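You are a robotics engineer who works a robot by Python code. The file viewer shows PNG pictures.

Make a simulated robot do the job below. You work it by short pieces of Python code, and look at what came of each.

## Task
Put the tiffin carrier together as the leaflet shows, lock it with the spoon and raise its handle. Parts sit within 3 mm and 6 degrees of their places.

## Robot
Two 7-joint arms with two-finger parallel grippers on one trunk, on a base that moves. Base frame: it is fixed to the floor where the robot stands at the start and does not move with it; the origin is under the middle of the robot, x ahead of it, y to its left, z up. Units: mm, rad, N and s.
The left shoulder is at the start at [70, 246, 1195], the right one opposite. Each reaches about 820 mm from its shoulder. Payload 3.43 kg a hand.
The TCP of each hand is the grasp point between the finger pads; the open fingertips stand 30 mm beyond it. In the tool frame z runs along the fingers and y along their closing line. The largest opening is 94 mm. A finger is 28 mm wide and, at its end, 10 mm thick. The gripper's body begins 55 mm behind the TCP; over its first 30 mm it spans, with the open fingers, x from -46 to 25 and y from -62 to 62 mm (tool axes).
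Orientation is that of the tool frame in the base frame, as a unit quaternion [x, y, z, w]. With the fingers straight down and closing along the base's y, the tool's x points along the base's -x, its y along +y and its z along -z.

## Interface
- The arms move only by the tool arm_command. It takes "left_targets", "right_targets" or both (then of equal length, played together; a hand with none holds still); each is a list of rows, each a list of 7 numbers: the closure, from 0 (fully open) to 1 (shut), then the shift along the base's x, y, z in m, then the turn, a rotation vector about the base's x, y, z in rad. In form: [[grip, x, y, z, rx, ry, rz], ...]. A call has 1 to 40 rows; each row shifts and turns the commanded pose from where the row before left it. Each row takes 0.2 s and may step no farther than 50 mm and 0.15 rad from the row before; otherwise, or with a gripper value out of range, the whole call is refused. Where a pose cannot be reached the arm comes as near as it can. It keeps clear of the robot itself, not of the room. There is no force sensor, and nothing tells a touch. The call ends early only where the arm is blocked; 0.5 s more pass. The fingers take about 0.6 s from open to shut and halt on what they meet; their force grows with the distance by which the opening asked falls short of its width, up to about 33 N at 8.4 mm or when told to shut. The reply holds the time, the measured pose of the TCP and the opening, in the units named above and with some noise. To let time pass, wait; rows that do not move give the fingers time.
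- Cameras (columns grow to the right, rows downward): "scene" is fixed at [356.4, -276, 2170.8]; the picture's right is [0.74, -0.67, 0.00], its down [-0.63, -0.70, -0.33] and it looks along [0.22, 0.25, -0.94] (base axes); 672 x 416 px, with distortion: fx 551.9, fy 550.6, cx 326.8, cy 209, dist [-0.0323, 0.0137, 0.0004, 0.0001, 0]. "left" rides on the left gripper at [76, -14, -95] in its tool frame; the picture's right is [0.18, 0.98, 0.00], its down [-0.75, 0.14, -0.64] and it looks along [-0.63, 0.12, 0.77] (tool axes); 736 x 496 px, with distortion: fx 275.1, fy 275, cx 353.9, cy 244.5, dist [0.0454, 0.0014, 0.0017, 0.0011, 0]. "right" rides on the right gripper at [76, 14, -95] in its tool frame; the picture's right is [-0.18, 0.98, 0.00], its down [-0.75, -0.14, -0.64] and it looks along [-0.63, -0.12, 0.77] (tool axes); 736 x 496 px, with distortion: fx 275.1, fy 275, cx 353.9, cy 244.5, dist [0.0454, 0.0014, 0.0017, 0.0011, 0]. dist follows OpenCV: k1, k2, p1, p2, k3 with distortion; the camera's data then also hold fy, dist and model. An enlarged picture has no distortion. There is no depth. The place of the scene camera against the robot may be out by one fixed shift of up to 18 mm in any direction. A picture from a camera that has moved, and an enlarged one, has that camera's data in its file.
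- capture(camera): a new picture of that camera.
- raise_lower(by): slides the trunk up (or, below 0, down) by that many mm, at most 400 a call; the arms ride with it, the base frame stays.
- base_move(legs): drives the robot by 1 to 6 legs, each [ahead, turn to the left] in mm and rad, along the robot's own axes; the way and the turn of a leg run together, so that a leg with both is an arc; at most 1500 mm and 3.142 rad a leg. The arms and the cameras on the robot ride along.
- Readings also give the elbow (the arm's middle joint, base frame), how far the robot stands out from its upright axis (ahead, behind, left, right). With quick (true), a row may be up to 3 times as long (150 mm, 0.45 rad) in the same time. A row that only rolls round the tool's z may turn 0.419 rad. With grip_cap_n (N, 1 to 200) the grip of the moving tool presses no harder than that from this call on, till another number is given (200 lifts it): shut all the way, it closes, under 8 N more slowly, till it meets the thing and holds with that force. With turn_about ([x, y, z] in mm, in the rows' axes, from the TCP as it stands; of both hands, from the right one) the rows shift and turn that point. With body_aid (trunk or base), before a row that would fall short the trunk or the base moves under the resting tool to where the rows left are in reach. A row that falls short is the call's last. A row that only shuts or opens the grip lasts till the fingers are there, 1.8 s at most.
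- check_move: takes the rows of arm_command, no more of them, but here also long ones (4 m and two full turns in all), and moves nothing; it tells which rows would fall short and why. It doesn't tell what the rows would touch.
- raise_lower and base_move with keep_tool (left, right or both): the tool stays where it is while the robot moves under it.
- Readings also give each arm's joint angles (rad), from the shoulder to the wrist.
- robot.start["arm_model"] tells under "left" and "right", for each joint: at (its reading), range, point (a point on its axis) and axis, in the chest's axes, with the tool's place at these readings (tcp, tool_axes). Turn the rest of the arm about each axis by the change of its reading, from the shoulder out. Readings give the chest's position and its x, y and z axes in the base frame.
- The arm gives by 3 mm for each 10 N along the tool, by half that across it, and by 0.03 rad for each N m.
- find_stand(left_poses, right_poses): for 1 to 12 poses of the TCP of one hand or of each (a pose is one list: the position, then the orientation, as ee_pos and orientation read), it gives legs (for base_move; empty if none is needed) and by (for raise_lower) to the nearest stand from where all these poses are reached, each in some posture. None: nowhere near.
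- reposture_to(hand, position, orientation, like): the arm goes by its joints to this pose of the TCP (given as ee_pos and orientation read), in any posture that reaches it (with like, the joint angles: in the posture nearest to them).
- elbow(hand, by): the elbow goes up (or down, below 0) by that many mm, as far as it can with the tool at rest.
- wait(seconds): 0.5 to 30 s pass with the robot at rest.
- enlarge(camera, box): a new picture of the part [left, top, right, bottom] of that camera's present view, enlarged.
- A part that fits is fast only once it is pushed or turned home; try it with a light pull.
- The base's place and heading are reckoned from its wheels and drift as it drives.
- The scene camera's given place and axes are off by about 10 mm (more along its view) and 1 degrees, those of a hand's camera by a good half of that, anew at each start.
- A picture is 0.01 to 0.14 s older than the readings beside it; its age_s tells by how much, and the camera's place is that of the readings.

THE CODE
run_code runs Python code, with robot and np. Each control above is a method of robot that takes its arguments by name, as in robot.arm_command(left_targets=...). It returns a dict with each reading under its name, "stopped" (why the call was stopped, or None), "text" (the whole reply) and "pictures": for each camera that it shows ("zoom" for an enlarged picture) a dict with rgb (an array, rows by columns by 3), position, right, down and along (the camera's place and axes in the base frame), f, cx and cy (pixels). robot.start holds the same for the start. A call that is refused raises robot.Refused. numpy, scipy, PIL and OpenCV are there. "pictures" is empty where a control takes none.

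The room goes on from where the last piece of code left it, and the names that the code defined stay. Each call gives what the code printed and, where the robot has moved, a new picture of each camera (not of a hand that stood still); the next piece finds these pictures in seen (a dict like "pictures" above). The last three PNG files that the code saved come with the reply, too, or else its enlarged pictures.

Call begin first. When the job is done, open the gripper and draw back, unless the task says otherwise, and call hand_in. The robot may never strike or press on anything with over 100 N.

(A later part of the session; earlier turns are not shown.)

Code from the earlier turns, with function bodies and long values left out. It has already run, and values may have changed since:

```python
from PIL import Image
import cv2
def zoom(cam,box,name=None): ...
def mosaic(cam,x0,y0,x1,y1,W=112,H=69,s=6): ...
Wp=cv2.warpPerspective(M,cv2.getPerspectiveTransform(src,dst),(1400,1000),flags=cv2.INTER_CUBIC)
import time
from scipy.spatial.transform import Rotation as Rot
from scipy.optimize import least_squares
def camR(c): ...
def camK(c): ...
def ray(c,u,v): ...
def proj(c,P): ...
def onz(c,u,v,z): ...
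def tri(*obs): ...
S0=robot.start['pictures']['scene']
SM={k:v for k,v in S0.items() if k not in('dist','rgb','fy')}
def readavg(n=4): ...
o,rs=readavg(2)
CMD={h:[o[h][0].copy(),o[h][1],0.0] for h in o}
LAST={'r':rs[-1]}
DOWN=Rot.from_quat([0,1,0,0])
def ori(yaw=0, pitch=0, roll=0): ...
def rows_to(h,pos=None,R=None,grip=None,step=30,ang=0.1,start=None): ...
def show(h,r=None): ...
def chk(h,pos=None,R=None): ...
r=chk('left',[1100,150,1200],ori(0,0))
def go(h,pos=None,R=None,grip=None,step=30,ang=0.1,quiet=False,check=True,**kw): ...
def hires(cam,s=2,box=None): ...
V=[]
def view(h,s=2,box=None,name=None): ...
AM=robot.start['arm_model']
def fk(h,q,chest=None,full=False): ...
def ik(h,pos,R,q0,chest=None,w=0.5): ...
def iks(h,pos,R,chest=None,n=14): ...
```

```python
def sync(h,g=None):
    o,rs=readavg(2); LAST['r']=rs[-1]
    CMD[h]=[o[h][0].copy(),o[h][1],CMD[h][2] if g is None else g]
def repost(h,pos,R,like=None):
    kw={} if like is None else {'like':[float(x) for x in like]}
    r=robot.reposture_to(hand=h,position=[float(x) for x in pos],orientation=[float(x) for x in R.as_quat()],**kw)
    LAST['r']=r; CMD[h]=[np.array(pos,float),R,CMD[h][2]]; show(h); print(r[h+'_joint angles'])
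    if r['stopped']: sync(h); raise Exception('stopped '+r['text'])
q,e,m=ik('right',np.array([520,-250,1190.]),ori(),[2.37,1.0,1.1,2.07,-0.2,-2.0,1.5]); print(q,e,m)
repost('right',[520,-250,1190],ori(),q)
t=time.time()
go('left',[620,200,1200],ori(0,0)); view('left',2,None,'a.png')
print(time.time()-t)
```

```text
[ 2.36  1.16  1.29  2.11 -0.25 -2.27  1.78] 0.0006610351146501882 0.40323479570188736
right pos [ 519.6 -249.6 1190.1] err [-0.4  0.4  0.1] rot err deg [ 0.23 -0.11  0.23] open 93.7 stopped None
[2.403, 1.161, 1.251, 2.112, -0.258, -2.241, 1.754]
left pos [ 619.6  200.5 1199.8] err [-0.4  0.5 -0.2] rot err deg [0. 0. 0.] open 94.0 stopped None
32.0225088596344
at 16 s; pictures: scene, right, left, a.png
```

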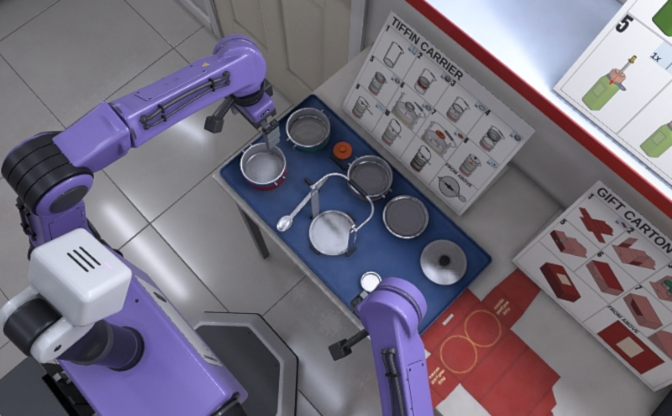

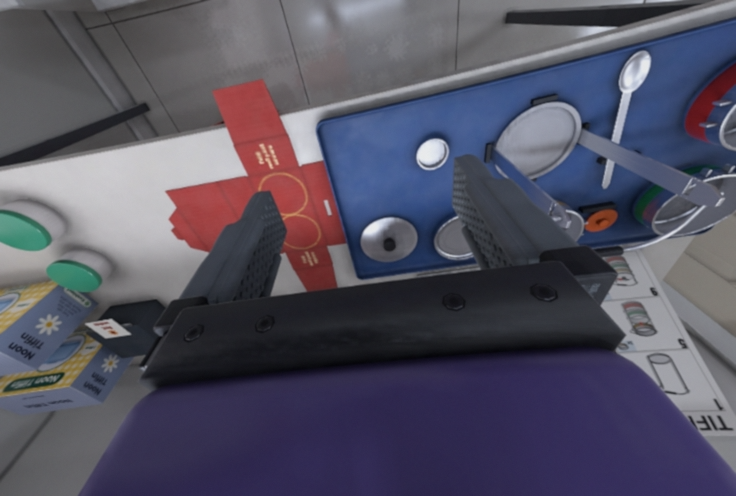

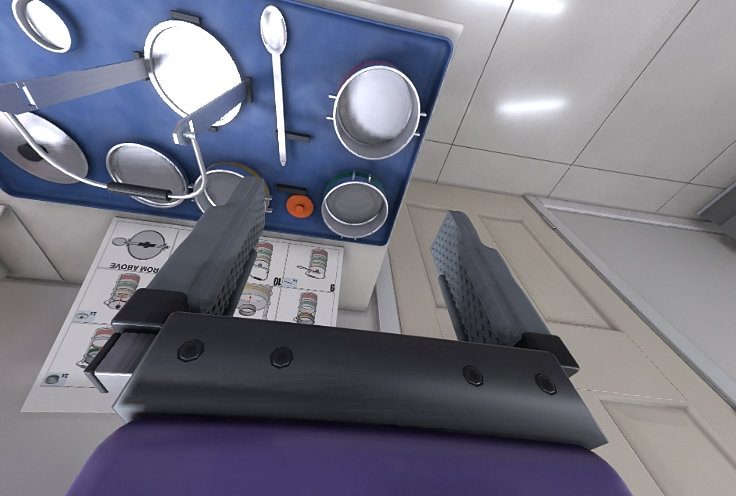

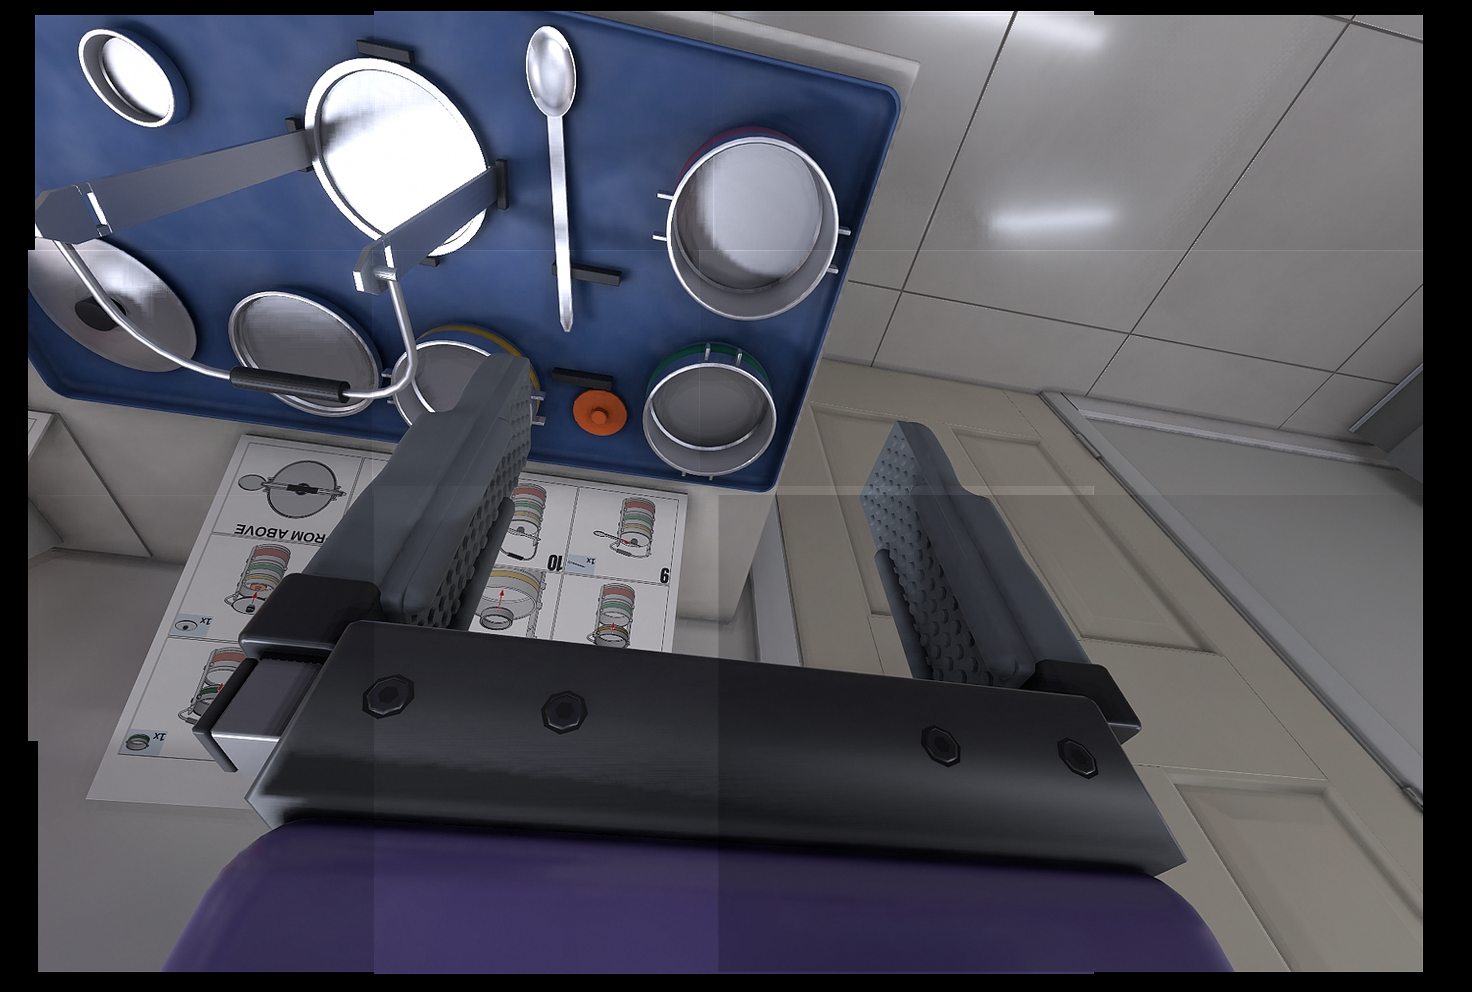

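```python
c=V[-1]
print('left post top',tri((SM,594,577),(c,358,272)))
print('right post top',tri((SM,832,812),(c,40,215)))
print('grip mid',tri((SM,856,587),(c,290,384)))
print('spoon tip',tri((SM,675,521),(c,568,330)))
print('cap knob',tri((SM,766,354),(c,599,417)))
print('lid knob',tri((SM,1383,1020),(c,95,316)))
print('red',tri((SM,289,440),(c,752,228)))
print('green',tri((SM,558,222),(c,710,419)))
print(c['tR'].inv().apply(c['position']-c['tp']), c['cR'].inv().apply(c['position']-c['cp']))
```

```text
left post top (array([ 633.45,   67.45, 1080.17]), [4.3, 4.3])
right post top (array([ 638.84,  -51.18, 1068.4 ]), [3.8, 3.8])
grip mid (array([ 707.2 ,    9.27, 1054.98]), [4.1, 4.1])
spoon tip (array([716.7 , 115.65, 920.57]), [7.0, 7.0])
cap knob (array([789.15, 143.05, 923.64]), [1.8, 1.8])
lid knob (array([ 781.73, -225.65,  903.04]), [2.8, 2.8])
red (array([611.13, 221.81, 982.53]), [7.8, 7.8])
green (array([747.98, 225.28, 970.74]), [0.9, 0.9])
[ 75.3 -15.3 -93.2] [ 76.  -15.  -93.2]
at 16 s; pictures: none, as the robot has not moved
```

```python
def nomcam(h,p=None,R=None):
    p=CMD[h][0] if p is None else np.array(p,float); R=CMD[h][1] if R is None else R
    b=robot.start['pictures'][h]; R0=Rot.from_quat(robot.start[h+'_orientation']); p0=np.array(robot.start[h+'_ee_pos'])
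    T=R*R0.inv(); c={k:T.apply(b[k]) for k in('right','down','along')}; c['position']=p+T.apply(b['position']-p0)
    c.update(f=b['f'],cx=b['cx'],cy=b['cy'],dist=b['dist']); return c
def look(h,P,s=2,name=None,wait=True,keep=True):
    if wait: LAST['r']=robot.wait(seconds=0.7)
    r=LAST['r']
    if h=='scene': u,v=proj(S0,P)[0]; Ww,Hh=672,416
    else: u,v=proj(nomcam(h),P)[0]; Ww,Hh=736,496
    W=Ww/s;H=Hh/s
    x=int(np.clip(u-W/2,0,Ww-W));y=int(np.clip(v-H/2,0,Hh-H))
    c=dict(zoom(h,[x,y,int(x+W),int(y+H)],name)); c['cam']=h
    if h!='scene':
        c['tp']=np.array(r[h+'_ee_pos']); c['tR']=Rot.from_quat(r[h+'_orientation']); c['cp']=CMD[h][0].copy(); c['cR']=CMD[h][1]
    c['t']=r['time']
    if keep: V.append(c)
    return c
def sheet(cs,name,n=3,sc=0.7):
    ims=[cv2.resize(c['rgb'] if isinstance(c,dict) else c,(int(736*sc),int(496*sc)),interpolation=cv2.INTER_AREA) for c in cs]
    while len(ims)%n: ims.append(np.zeros_like(ims[0]))
    Image.fromarray(np.vstack([np.hstack(ims[i:i+n]) for i in range(0,len(ims),n)])).save(name)
LEAF=np.array([920,70,970.])
CAL={'left':[],'right':[]}
def tz(a): return Rot.from_euler('z',a,degrees=True)
poses=[([700,200,1170],ori(-20,35)),([730,80,1170],ori(0,25)),([700,0,1180],ori(20,45)),([720,60,1180],ori(0,35)*tz(40)),([720,120,1180],ori(0,35)*tz(-40)),([760,250,1120],ori(-45,40)),([640,120,1180],ori(0,55)),([760,100,1160],ori(0,10))]
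for p,R in poses:
    try: go('left',p,R)
    except Exception as e: print(e); continue
    c=look('left',LEAF,2); CAL['left'].append(c)
    print('   ',c['tR'].inv().apply(c['position']-c['tp']), c['cR'].inv().apply(c['position']-c['cp']))
sheet(CAL['left'],'a.png')
```

```text
left pos [ 699.3  200.5 1169. ] err [-0.7  0.5 -1. ] rot err deg [0.01 0.04 0.09] open 94.0 stopped None
    [ 76.26 -13.71 -93.22] [ 77.27 -13.94 -93.05]
left pos [ 731.1   79.2 1170.5] err [ 1.1 -0.8  0.5] rot err deg [-0.05  0.29  0.22] open 94.0 stopped None
    [ 77.68 -15.42 -92.32] [ 76.22 -15.9  -94.46]
left pos [ 700.9    0.8 1179.6] err [ 0.9  0.8 -0.4] rot err deg [-0.26 -0.05  0.2 ] open 94.0 stopped None
    [ 77.76 -14.71 -93.46] [ 76.5  -14.54 -92.77]
left pos [ 718.6   61.2 1180.2] err [-1.4  1.2  0.2] rot err deg [ 0.1   0.07 -0.18] open 94.0 stopped None
    [ 75.23 -14.09 -91.86] [ 76.8  -14.19 -92.99]
left pos [ 719.6  120.7 1180.7] err [-0.4  0.7  0.7] rot err deg [-0.18 -0.1   0.2 ] open 94.0 stopped None
    [ 77.61 -14.64 -93.47] [ 77.26 -14.02 -93.97]
left pos [ 761.6  250.9 1118.7] err [ 1.6  0.9 -1.3] rot err deg [ 0.1   0.02 -0.31] open 94.0 stopped None
    [ 76.35 -16.25 -93.93] [ 76.48 -14.35 -92.89]
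left pos [ 641.4  121.5 1180.1] err [1.4 1.5 0.1] rot err deg [ 0.21 -0.03 -0.15] open 94.0 stopped None
    [ 78.56 -15.85 -93.86] [ 78.08 -13.8  -92.68]
left pos [ 761.7  101.  1160.8] err [1.7 1.  0.8] rot err deg [0.   0.24 0.  ] open 94.0 stopped None
    [ 77.27 -14.4  -94.34] [ 75.31 -13.2  -95.22]
at 42 s; pictures: scene, left, a.png
```

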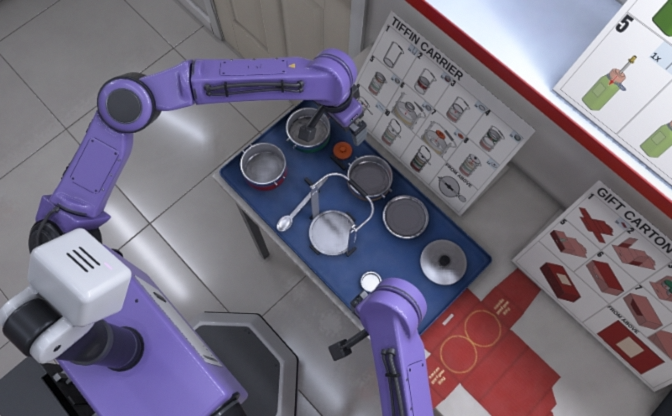

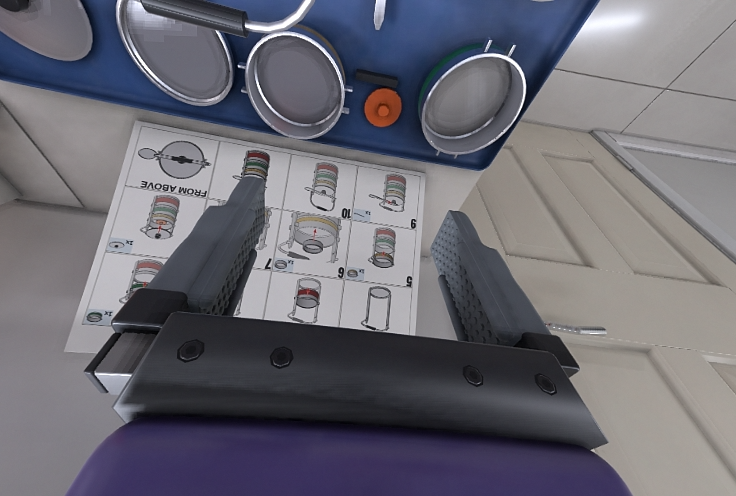

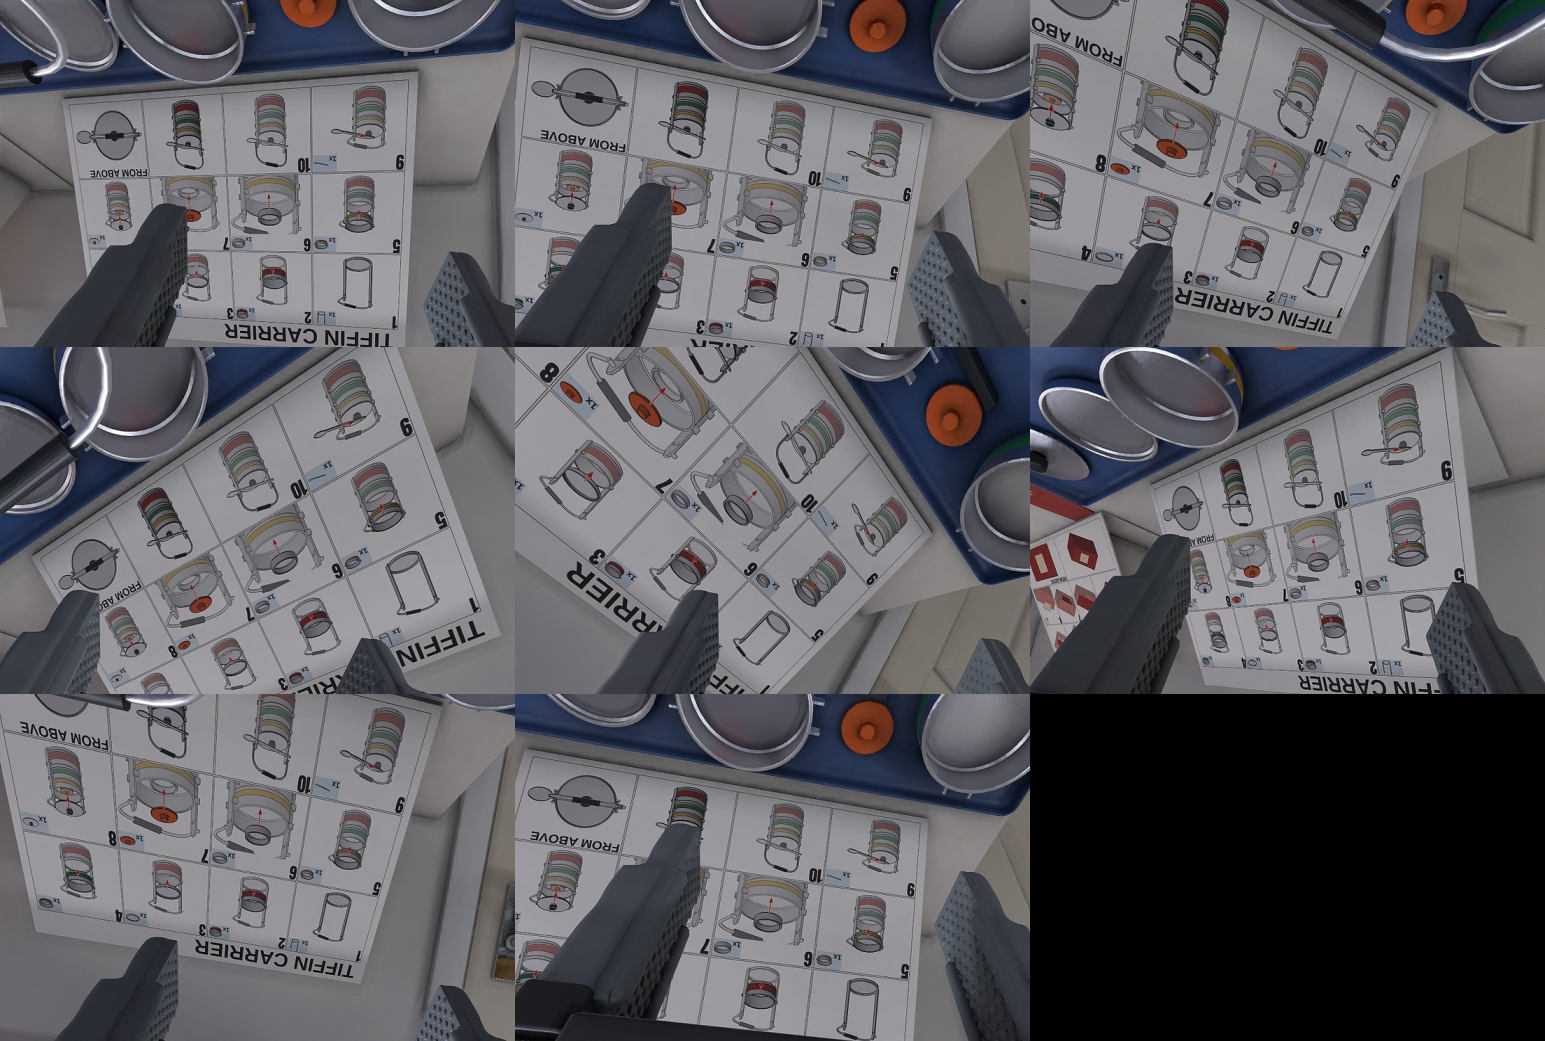

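```python
go('left',[620,320,1180],ori())
poses=[([680,-150,1170],ori(35,35)),([730,-40,1170],ori(15,25)),([700,60,1180],ori(0,45)),([720,20,1180],ori(0,35)*tz(35)),([720,0,1180],ori(10,35)*tz(-40)),([760,-130,1130],ori(50,40)),([640,0,1180],ori(10,55)),([760,30,1160],ori(10,10))]
for p,R in poses:
    try: go('right',p,R)
    except Exception as e: print(e); continue
    c=look('right',LEAF,2); CAL['right'].append(c)
    print('   ',c['tR'].inv().apply(c['position']-c['tp']), c['cR'].inv().apply(c['position']-c['cp']))
sheet(CAL['right'],'a.png')
```

```text
left pos [ 621.1  321.4 1179.7] err [ 1.1  1.4 -0.3] rot err deg [-0.11 -0.34 -0.11] open 94.0 stopped None
right pos [ 681.4 -150.4 1169.9] err [ 1.4 -0.4 -0.1] rot err deg [-0.22  0.04  0.07] open 93.7 stopped None
    [ 78.44  14.64 -95.01] [ 78.17  13.41 -94.41]
right pos [ 729.2  -39.4 1170.2] err [-0.8  0.6  0.2] rot err deg [-0.11 -0.17 -0.08] open 93.7 stopped None
    [ 77.61  14.35 -94.53] [ 78.16  14.86 -94.38]
right pos [ 699.8   58.6 1180.6] err [-0.2 -1.4  0.6] rot err deg [ 0.11 -0.39  0.04] open 93.7 stopped None
    [ 75.94  15.   -93.72] [ 76.08  13.4  -94.19]
right pos [ 722.6   19.9 1181.3] err [ 2.6 -0.1  1.3] rot err deg [-0.04 -0.02 -0.06] open 93.7 stopped None
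    [ 77.68  14.51 -93.78] [ 75.89  15.96 -93.4 ]
right pos [ 720.1    1.5 1181.1] err [0.1 1.5 1.1] rot err deg [-0.27 -0.18  0.19] open 93.7 stopped None
    [ 77.52  14.64 -93.67] [ 76.04  15.25 -94.29]
right pos [ 761.5 -130.3 1131. ] err [ 1.5 -0.3  1. ] rot err deg [0.16 0.04 0.07] open 93.7 stopped None
    [ 76.35  15.09 -92.8 ] [ 74.98  13.74 -93.07]
right pos [ 641.    -0.2 1178.8] err [ 1.  -0.2 -1.2] rot err deg [ 0.1  -0.13  0.01] open 93.7 stopped None
    [ 76.21  14.53 -94.16] [ 77.11  13.52 -92.34]
right pos [ 759.1   30.1 1159.4] err [-0.9  0.1 -0.6] rot err deg [-0.    0.32  0.26] open 93.7 stopped None
    [ 75.33  13.93 -95.03] [ 75.9   15.08 -95.13]
at 66 s; pictures: scene, right, left, a.png
```

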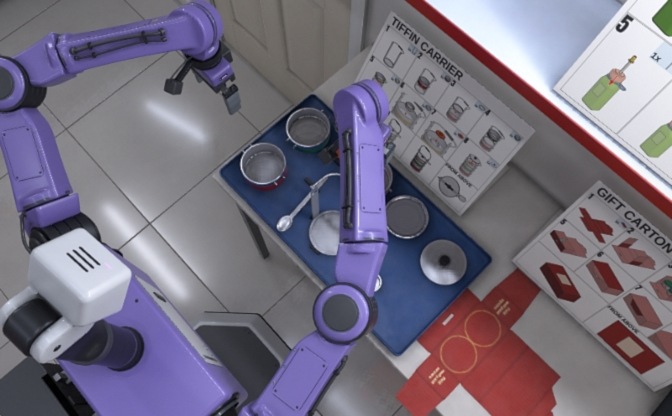

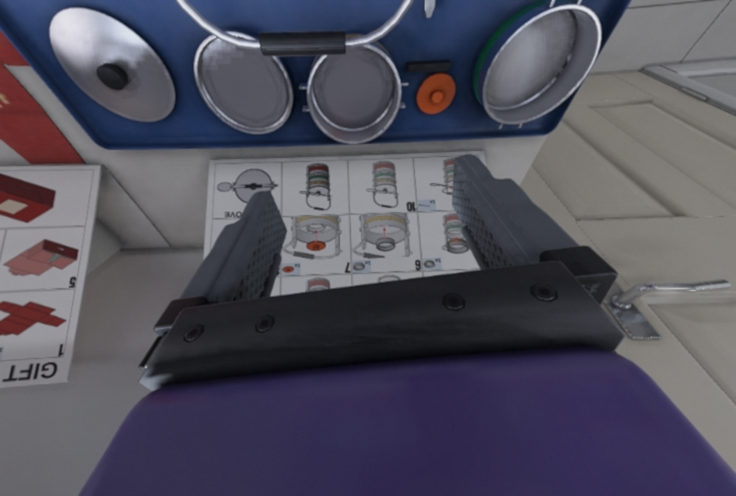

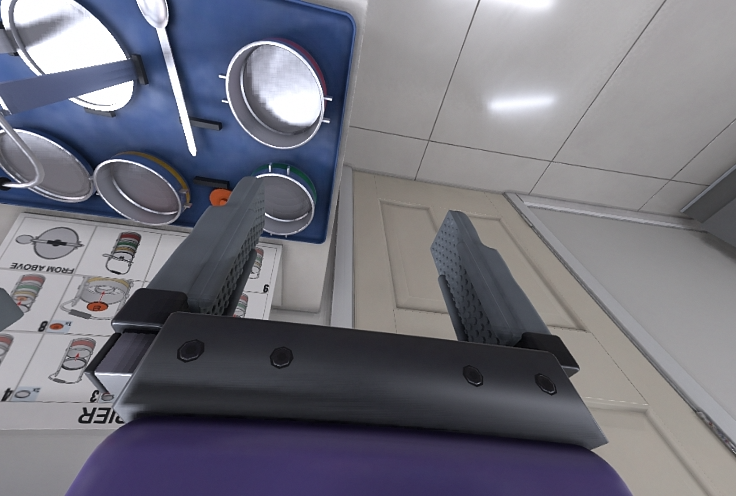

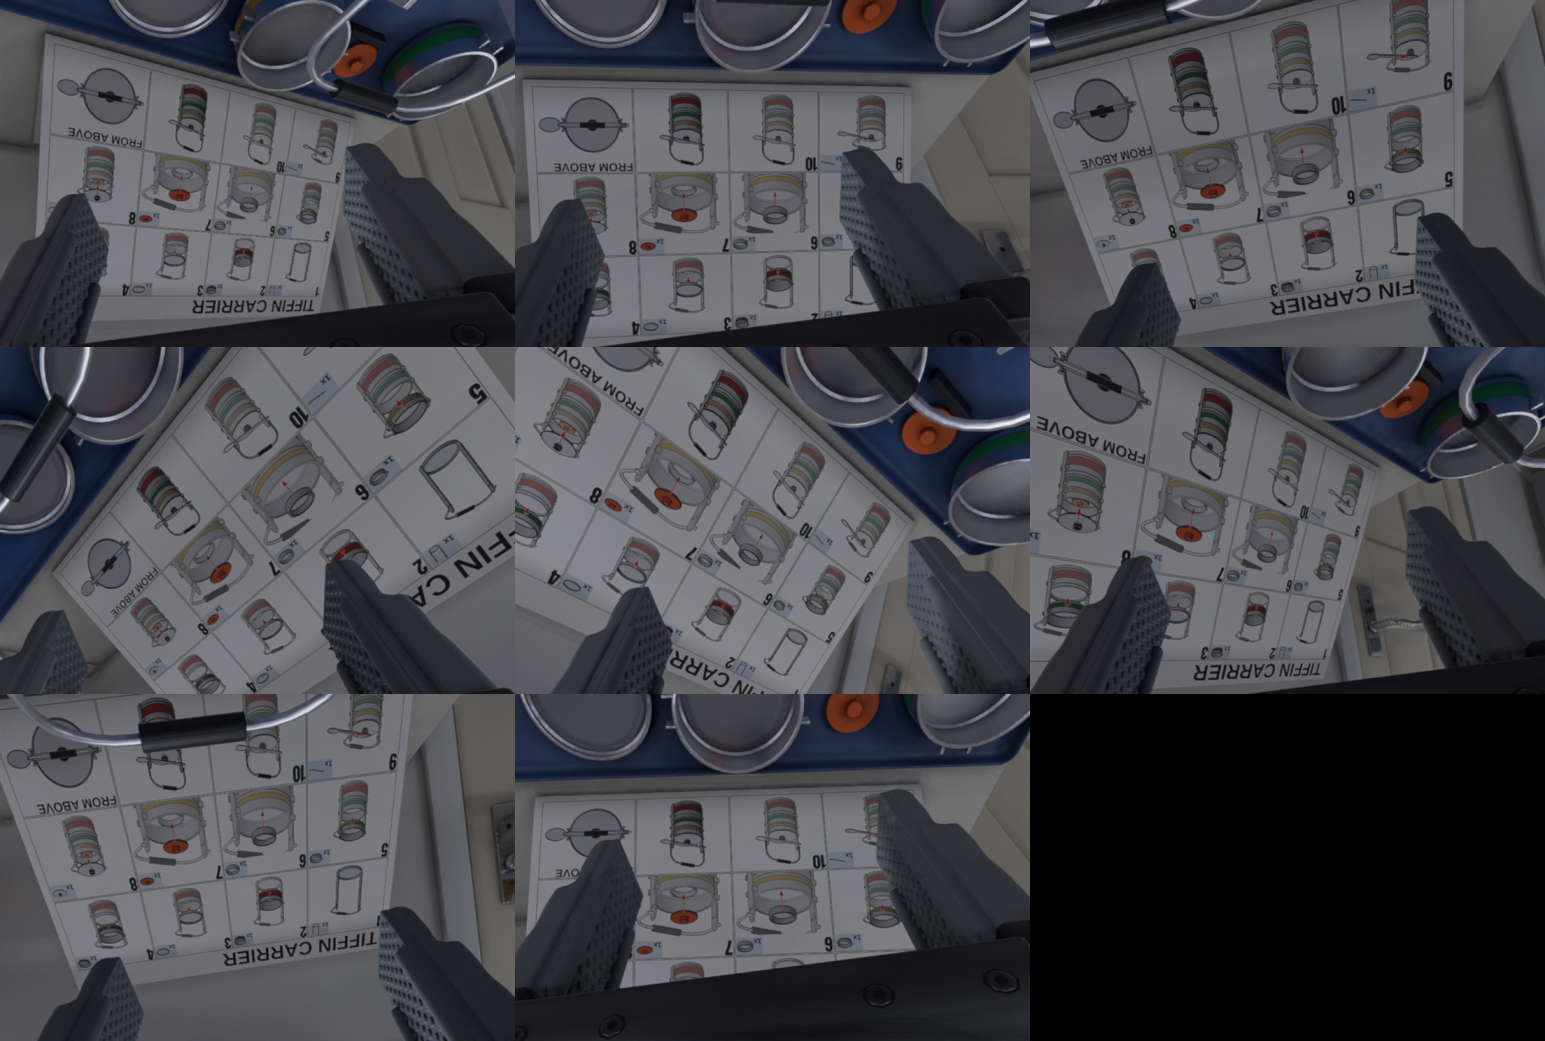

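```python
sift=cv2.SIFT_create(4000,contrastThreshold=0.02)
def gray(a): return cv2.cvtColor(a,cv2.COLOR_RGB2GRAY)
REF=gray(Wp); REFs=cv2.resize(REF,None,fx=.5,fy=.5,interpolation=cv2.INTER_AREA)
clahe=cv2.createCLAHE(2,(4,4))
kr,dr=sift.detectAndCompute(clahe.apply(REFs),None)
def hp(a,s=6):
    a=a.astype(np.float32); return cv2.GaussianBlur(a,(0,0),1.5)-cv2.GaussianBlur(a,(0,0),s)
REFh=hp(REF)
gp=cv2.goodFeaturesToTrack(cv2.GaussianBlur(REF,(0,0),2),300,0.02,35,blockSize=15)[:,0].astype(int)
gp=gp[(gp[:,0]>40)&(gp[:,0]<1360)&(gp[:,1]>40)&(gp[:,1]<960)]
def match(c,H=None):
    g=gray(c['rgb'])
    if H is None:
        k,d=sift.detectAndCompute(clahe.apply(g),None)
        ms=[m for m,n in cv2.BFMatcher().knnMatch(dr,d,k=2) if m.distance<0.8*n.distance]
        a=np.float32([kr[m.queryIdx].pt for m in ms])*2+.5;b=np.float32([k[m.trainIdx].pt for m in ms])
        H,inl=cv2.findHomography(a,b,cv2.RANSAC,2.5)
    for it in range(2):
        w=hp(cv2.warpPerspective(g,H,(1400,1000),flags=cv2.INTER_CUBIC|cv2.WARP_INVERSE_MAP))
        A=[];B=[]
        for x,y in gp:
            T=REFh[y-24:y+25,x-24:x+25];Sx=w[y-34:y+35,x-34:x+35]
            if Sx.std()<0.3: continue
            cc=cv2.matchTemplate(Sx,T,cv2.TM_CCOEFF_NORMED);j,i=np.unravel_index(cc.argmax(),cc.shape)
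            if cc.max()<0.85 or min(i,j)<1 or max(i,j)>19: continue
            dx=.5*(cc[j,i-1]-cc[j,i+1])/(cc[j,i-1]-2*cc[j,i]+cc[j,i+1]);dy=.5*(cc[j-1,i]-cc[j+1,i])/(cc[j-1,i]-2*cc[j,i]+cc[j+1,i])
            A.append([x,y]);B.append([x+i-10+dx,y+j-10+dy])
        A=np.float32(A);B=cv2.perspectiveTransform(np.float32(B)[None],H)[0]
        H,inl=cv2.findHomography(A,B,cv2.RANSAC,1.0); inl=inl[:,0]>0
    e=cv2.perspectiveTransform(A[None],H)[0]-B
    c['A']=A[inl];c['B']=B[inl];c['H']=H
    return inl.sum(),len(A),e[inl].std()
for h in CAL:
    for c in CAL[h]: print(h,match(c))
```

```text
left (np.int64(171), 171, np.float32(0.08300494))
left (np.int64(155), 155, np.float32(0.09758403))
left (np.int64(177), 177, np.float32(0.096678294))
left (np.int64(177), 177, np.float32(0.09467389))
left (np.int64(134), 134, np.float32(0.118692204))
left (np.int64(188), 188, np.float32(0.08347177))
left (np.int64(188), 188, np.float32(0.09109357))
left (np.int64(118), 118, np.float32(0.08969572))
right (np.int64(170), 170, np.float32(0.08650758))
right (np.int64(150), 150, np.float32(0.093010746))
right (np.int64(185), 185, np.float32(0.09862151))
right (np.int64(166), 166, np.float32(0.10773714))
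right (np.int64(173), 173, np.float32(0.0968493))
right (np.int64(175), 175, np.float32(0.095602855))
right (np.int64(183), 183, np.float32(0.095705576))
right (np.int64(102), 102, np.float32(0.090415254))
at 66 s; pictures: none, as the robot has not moved
```

```python
CC=np.float32([[0,0],[1400,0],[1400,1000],[0,1000]])
def leafP(par,A):
    # par: homography 3x3 numerators (9) + 2 denominators
    U=np.c_[(A[:,0]-700)/700,(A[:,1]-500)/500]
    return par[:3]+(U[:,:1]*par[3:6]+U[:,1:]*par[6:9])/(1+U@par[9:11])[:,None]
def pose_of(c): return np.array(c['position'],float),Rot.from_matrix(camR(c).T)
def pr(c,p,R,P):
    Q=R.inv().apply(P-p); return Q[:,:2]/Q[:,2:]*c['f']+[c['cx'],c['cy']]
allc=CAL['left']+CAL['right']
NOM={h:(np.array([76,-14 if h=='left' else 14,-95.]),None) for h in CAL}
for h in CAL:
    Rm=Rot.concatenate([c['tR'].inv()*pose_of(c)[1] for c in CAL[h]]).mean(); NOM[h]=(NOM[h][0],Rm)
def toolpose(c,src):
    h=c['cam']
    if src=='read': return c['tp'],c['tR']
    if src=='cmd': return c['cp'],c['cR']
    p,R=pose_of(c); Rt=R*NOM[h][1].inv(); pt=p-Rt.apply(NOM[h][0])
    if src=='cam': return pt,Rt
    if src=='avg': return (pt+c['tp']+c['cp'])/3,Rot.concatenate([Rt,c['tR'],c['cR']]).mean()
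# init
pts=[]
for uv in [(700,500),(1400,500),(700,1000)]:
    pts.append(tri(*[(c,*cv2.perspectiveTransform(np.float32([[uv]]),c['H'])[0,0]) for c in allc])[0])
lp0=np.r_[pts[0],pts[1]-pts[0],pts[2]-pts[0],0,0]
def solve(src):
    TP=[toolpose(c,src) for c in allc]
    def f(x):
        lp=x[:11];res=[]
        for i,c in enumerate(allc):
            h=c['cam'];m=x[11:17] if h=='left' else x[17:23];d=x[23+6*i:29+6*i]
            pt=TP[i][0]+d[:3];Rt=Rot.from_rotvec(d[3:]/1000)*TP[i][1]
            p=pt+Rt.apply(NOM[h][0]+m[:3]);R=Rt*Rot.from_rotvec(m[3:]/1000)*NOM[h][1]
            res.append(((pr(c,p,R,leafP(lp,c['A'][::2]))-c['B'][::2])/0.2).ravel()); res.append(d[:3]/0.7);res.append(d[3:]/2.5)
        res.append(x[11:23]/np.array([5,5,5,12,12,12]*2))
        return np.concatenate(res)
    s=least_squares(f,np.r_[lp0,np.zeros(12+6*len(allc))],x_scale='jac')
    sd=np.sqrt(np.diag(np.linalg.inv(s.jac.T@s.jac)))
    D=s.x[23:].reshape(-1,6)
    print(src,'cost',s.cost,'rms',s.fun.std(),'\n L',s.x[11:17],sd[11:17],'\n R',s.x[17:23],sd[17:23],'\n pose dev',D.std(0),'\n leaf',s.x[:11],sd[:3])
    return s.x
SOL={k:solve(k) for k in('cam','read','cmd','avg')}
```

```text
cam cost 341.2603998885109 rms 0.5001772373791338 
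 L [ 4.49 -2.47 -0.21 -5.03  5.08 -6.08] [0.57 0.6  1.17 1.44 1.53 1.87] 
 R [-1.72 -5.1  -8.41 -2.2  10.35  1.5 ] [0.59 0.62 1.21 1.45 1.53 1.88] 
 pose dev [0.54 0.58 0.51 0.88 0.88 0.64] 
 leaf [ 974.54   25.06  993.69    1.99 -206.98    0.23  -73.48   -0.41 -127.38    0.      0.01] [0.64 0.51 0.78]
read cost 342.54847250485983 rms 0.5011213194877719 
 L [ 5.74 -2.71  0.9  -4.42  5.76 -6.6 ] [0.57 0.6  1.17 1.44 1.53 1.86] 
 R [-0.92 -3.89 -8.04 -1.8  11.18  1.14] [0.59 0.62 1.21 1.45 1.53 1.88] 
 pose dev [0.61 0.51 0.55 0.63 0.8  1.07] 
 leaf [ 974.41   25.58  993.59    2.   -207.22    0.41  -73.67   -0.52 -127.47    0.      0.01] [0.64 0.51 0.78]
cmd cost 347.75817633951164 rms 0.5049104378066316 
 L [ 5.77 -2.34  0.36 -3.37  8.55 -5.77] [0.57 0.6  1.17 1.44 1.53 1.87] 
 R [-0.62 -3.99 -8.31 -1.69 10.85  1.48] [0.59 0.62 1.21 1.45 1.53 1.88] 
 pose dev [0.52 0.59 0.43 1.57 1.5  1.52] 
 leaf [ 973.09   24.77  992.79    1.63 -207.19    0.26  -73.95   -0.3  -127.28    0.      0.01] [0.64 0.51 0.78]
avg cost 330.3079915823853 rms 0.49208330333368067 
 L [ 5.34 -2.5   0.35 -4.28  6.46 -6.15] [0.57 0.6  1.17 1.44 1.53 1.87] 
 R [-1.09 -4.33 -8.26 -1.9  10.79  1.37] [0.59 0.62 1.21 1.45 1.53 1.88] 
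 pose dev [0.24 0.37 0.31 0.66 0.74 0.57] 
 leaf [ 974.01   25.13  993.36    1.87 -207.13    0.3   -73.7    -0.41 -127.37    0.      0.01] [0.64 0.51 0.78]
at 66 s; pictures: none, as the robot has not moved
```

```python
MT={'left':SOL['avg'][11:17].copy(),'right':SOL['avg'][17:23].copy()}
def mount(h): return NOM[h][0]+MT[h][:3],Rot.from_rotvec(MT[h][3:]/1000)*NOM[h][1]
def fix(c,src='avg'):
    if c['cam']=='scene': return c
    pt,Rt=toolpose(c,src); mp,mR=mount(c['cam'])
    d=dict(c); R=(Rt*mR).as_matrix()
    d.update(position=pt+Rt.apply(mp),right=R[:,0],down=R[:,1],along=R[:,2],T=(pt,Rt),raw=c); return d
def nomcam(h,p=None,R=None):
    p=CMD[h][0] if p is None else np.array(p,float); R=CMD[h][1] if R is None else R
    b=robot.start['pictures'][h]; mp,mR=mount(h); Rm=(R*mR).as_matrix()
    return dict(position=p+R.apply(mp),right=Rm[:,0],down=Rm[:,1],along=Rm[:,2],f=b['f'],cx=b['cx'],cy=b['cy'],dist=b['dist'])
def lk(h,P,s=2,name=None,wait=True): return fix(look(h,P,s,name,wait))
def save(c,name,sc=2,pts=None,lines=None,gain=1.0,grid=False,box=None):
    im=c['rgb']; x0=y0=0
    if box: x0,y0,x1,y1=box; im=im[y0:y1,x0:x1]
    im=cv2.resize(np.clip(im*gain,0,255).astype(np.uint8),None,fx=sc,fy=sc,interpolation=cv2.INTER_CUBIC)
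    tf=lambda uv:((uv-[x0,y0]+.5)*sc-.5)
    for P in (pts if pts is not None else []):
        for u,v in tf(proj(c,P)): cv2.circle(im,(int(u*8),int(v*8)),12,(0,255,0),-1,cv2.LINE_AA,3)
    for L in (lines or []):
        cv2.polylines(im,[np.int32(tf(proj(c,L))*8)],False,(255,0,255),1,cv2.LINE_AA,3)
    if name: Image.fromarray(im).save(name)
    return im
F={}
go('right',[640,-10,1170],ori(0,0)); F['r_top']=lk('right',[633,3,930],1.6,'a.png')
go('right',[600,-250,1170],ori(30,0))
go('left',[640,20,1170],ori(0,0)); F['l_top']=lk('left',[633,3,930],1.6,'b.png')
```

```text
right pos [ 639.7   -8.5 1169.2] err [-0.3  1.5 -0.8] rot err deg [-0.11 -0.11  0.11] open 93.7 stopped None
right pos [ 601.2 -251.3 1169.7] err [ 1.2 -1.3 -0.3] rot err deg [ 0.42 -0.24  0.38] open 93.7 stopped None
left pos [ 640.    22.2 1170.6] err [0.  2.2 0.6] rot err deg [0. 0. 0.] open 94.0 stopped None
at 75 s; pictures: scene, right, left, a.png, b.png
```

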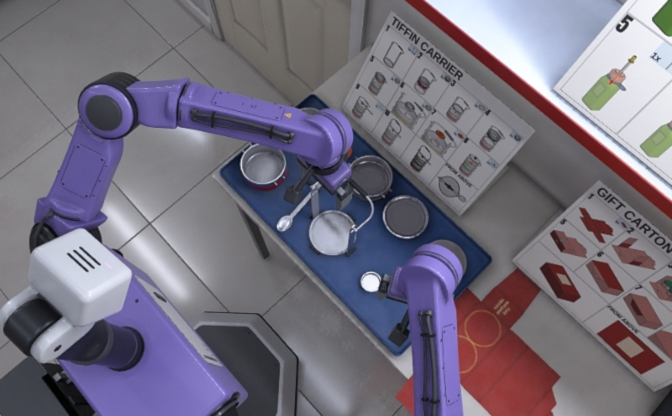

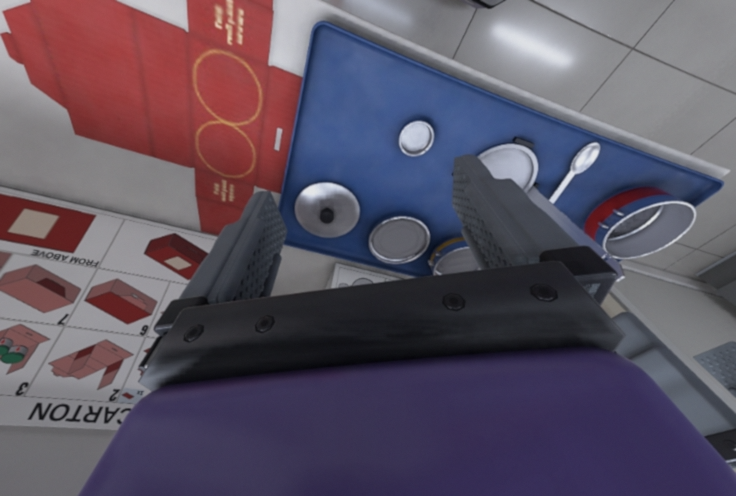

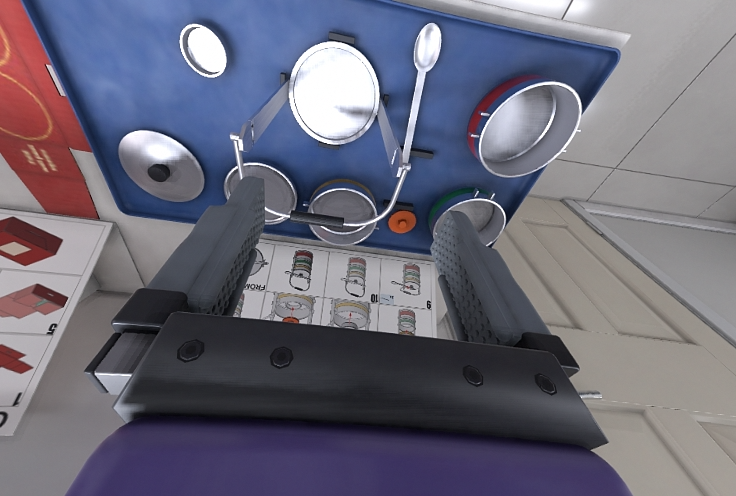

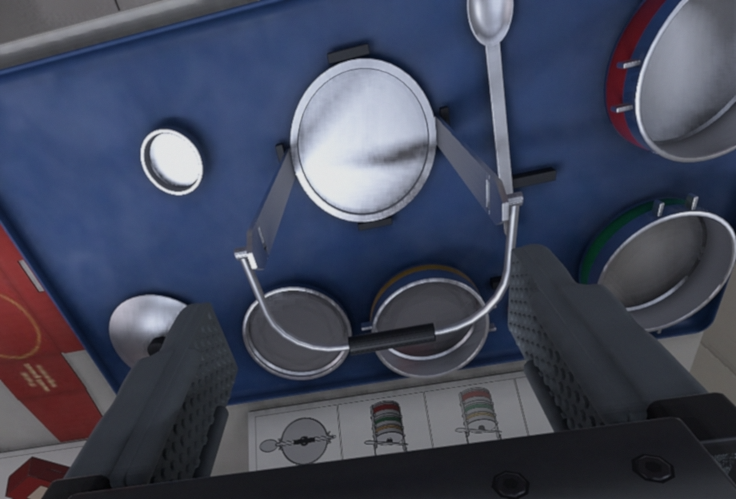

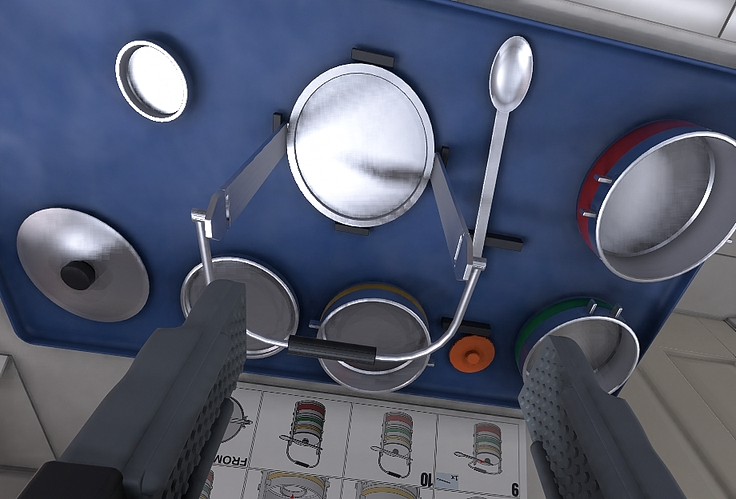

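```python
def vw(h,s,box,name=None): return fix(view(h,s,box,name))
F['l1']=vw('left',3,[90,0,610,260],'a.png')
go('left',[700,240,1130],ori(0,0)); F['l2']=vw('left',3,[120,0,560,260],'b.png')
go('left',[600,260,1120],ori(-60,35),quiet=True)
go('left',[590,230,1060],ori(-65,45)); F['l3']=vw('left',2.2,[40,0,660,380],'c.png')
```

```text
left pos [ 700.4  241.3 1130.1] err [0.4 1.3 0.1] rot err deg [-0.11 -0.11  0.  ] open 94.0 stopped None
left pos [ 590.4  231.7 1059.8] err [ 0.4  1.7 -0.2] rot err deg [ 0.37 -0.15 -0.16] open 94.0 stopped None
at 83 s; pictures: scene, left, a.png, b.png, c.png
```

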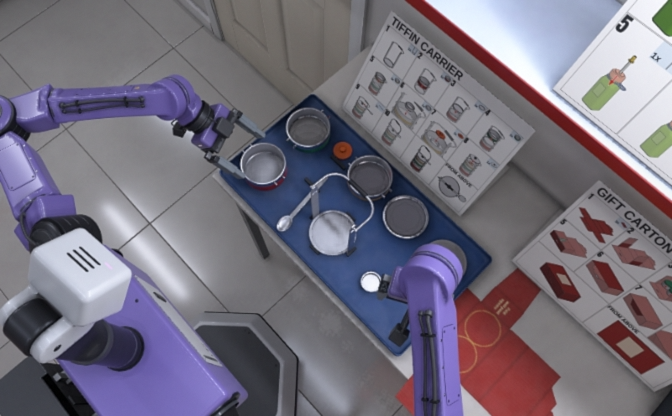

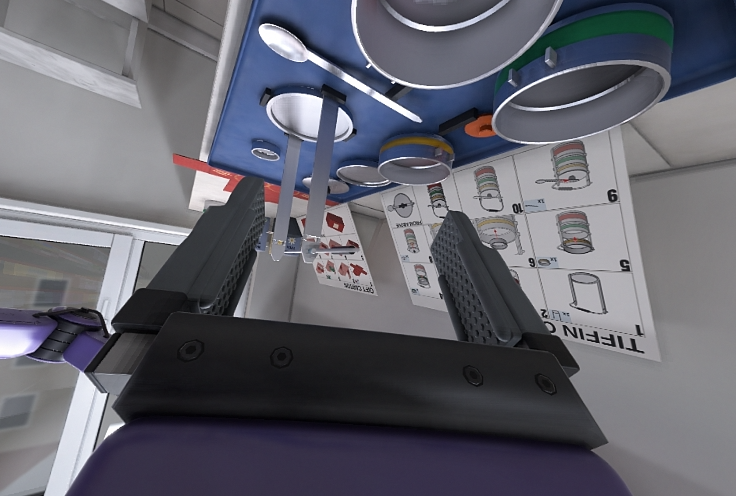

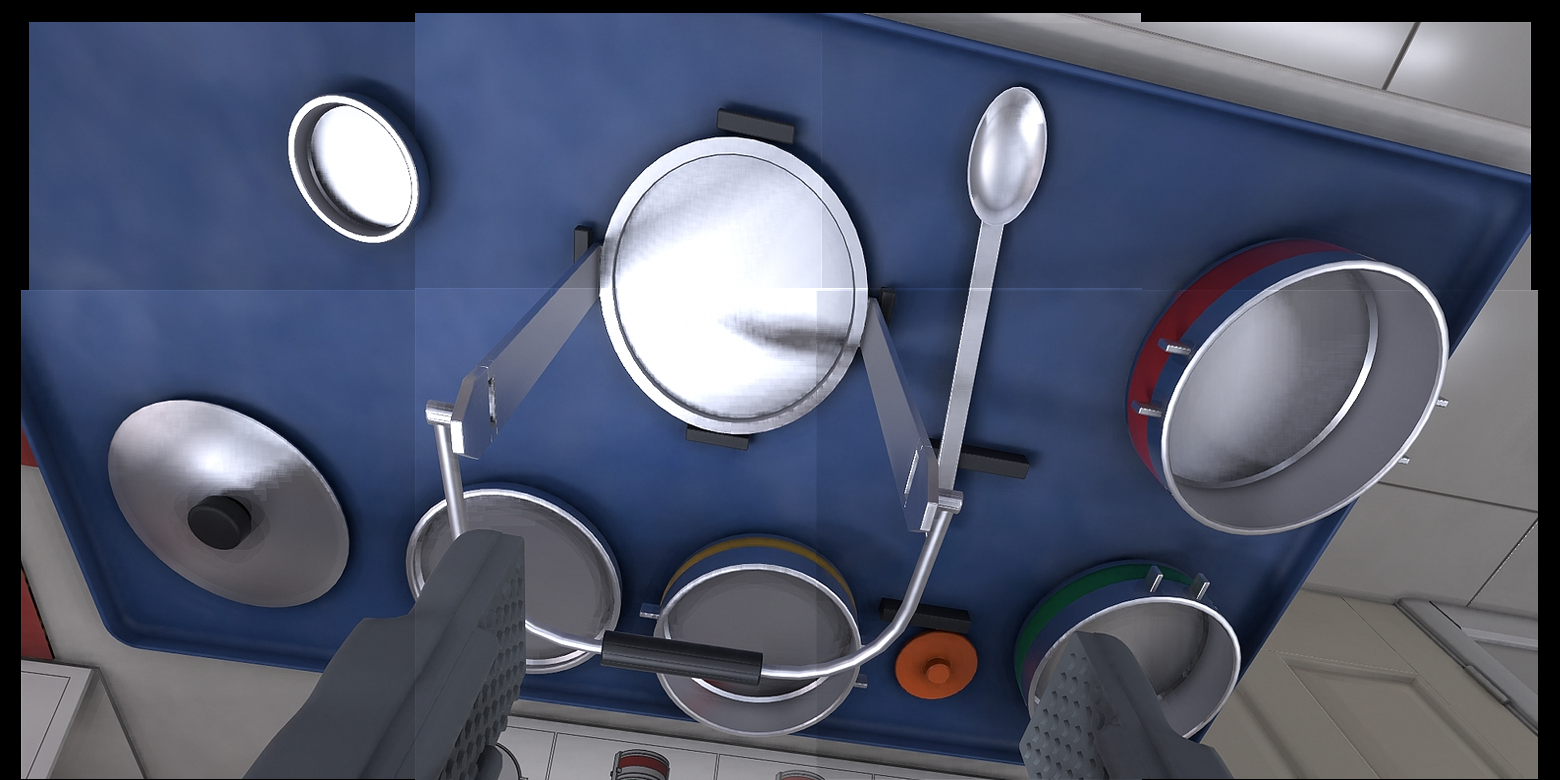

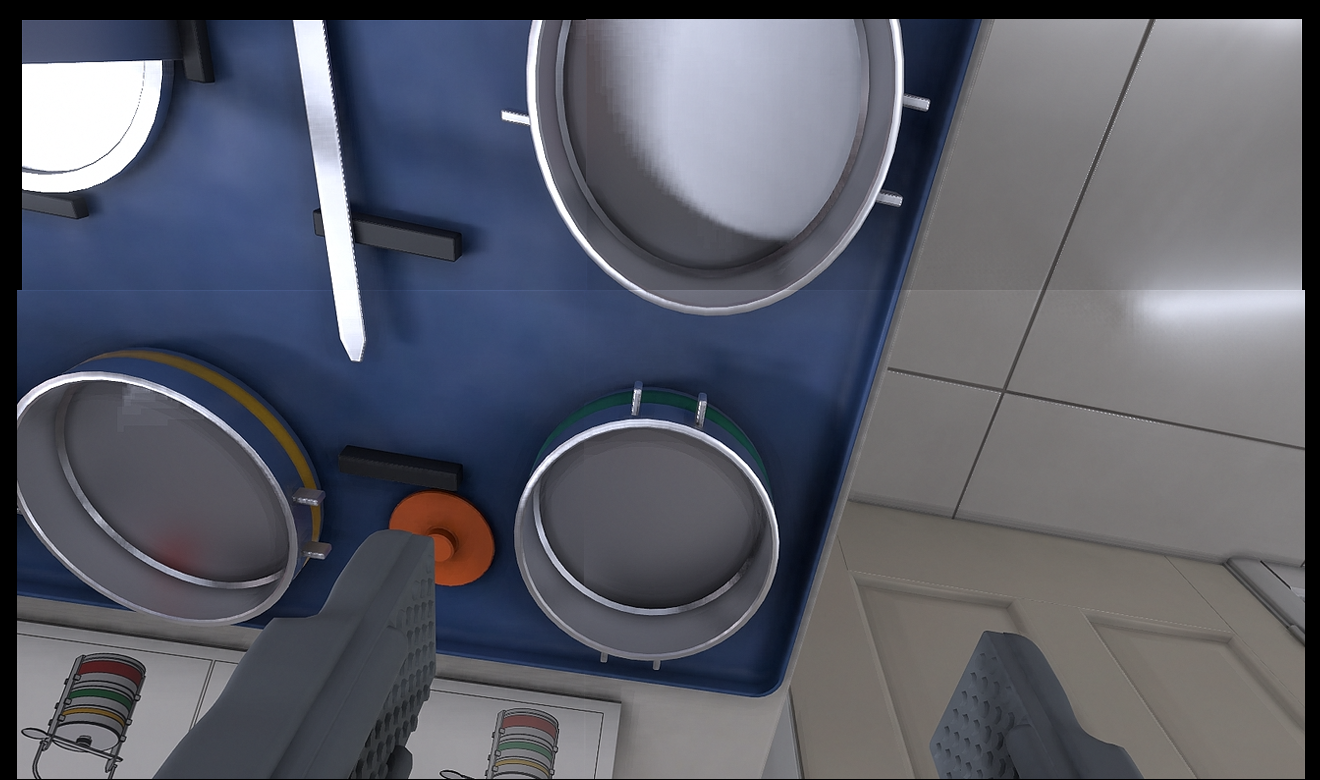

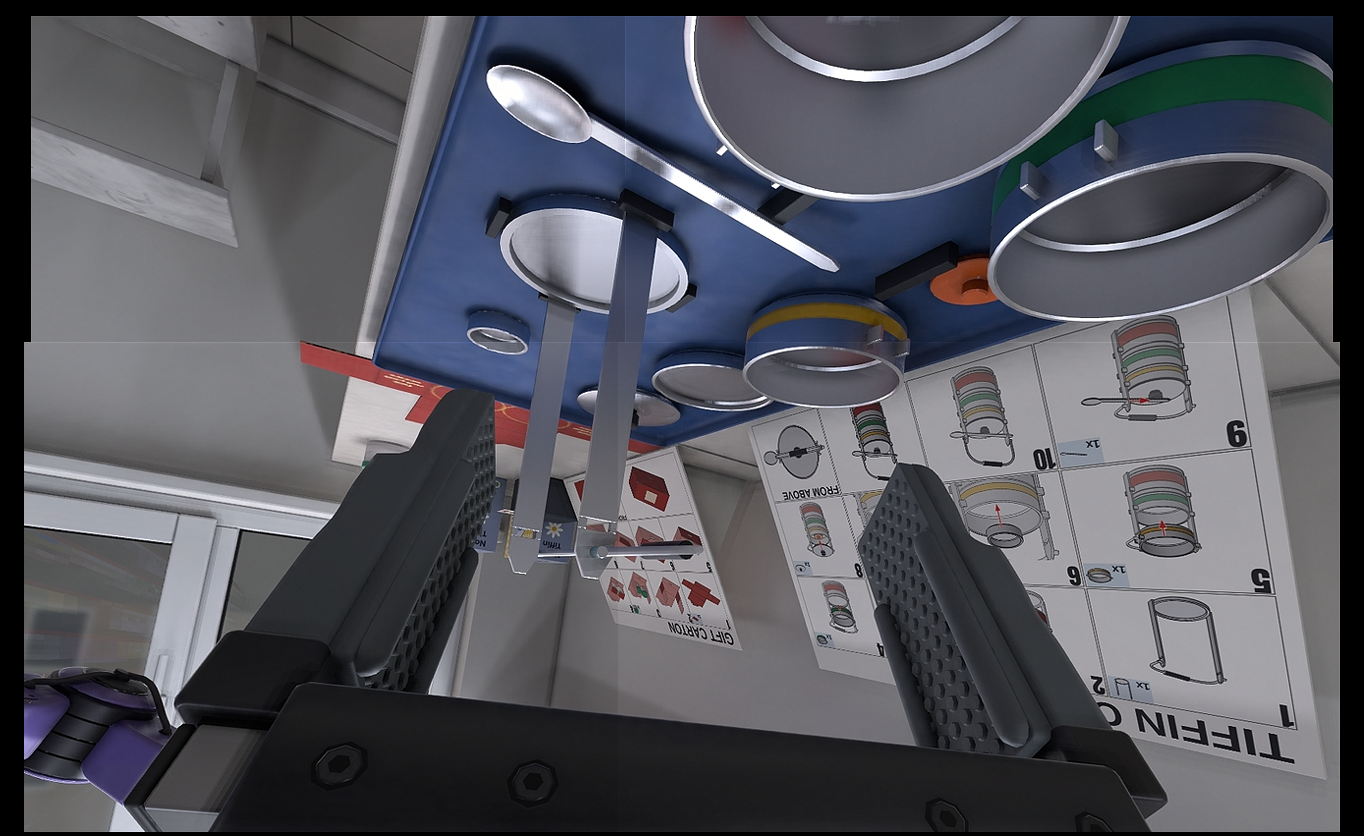

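```python
F['l3p']=lk('left',[636,40,1058],6,None,False)
F['l3s']=lk('left',[630,110,900],3.5,None,False)
F['l3y']=lk('left',[780,-40,905],4,None,False)
for k,n in(('l3p','a'),('l3s','b'),('l3y','c')): save(F[k],n+'.png',2)
```

```text
at 83 s; pictures: a.png, b.png, c.png
```

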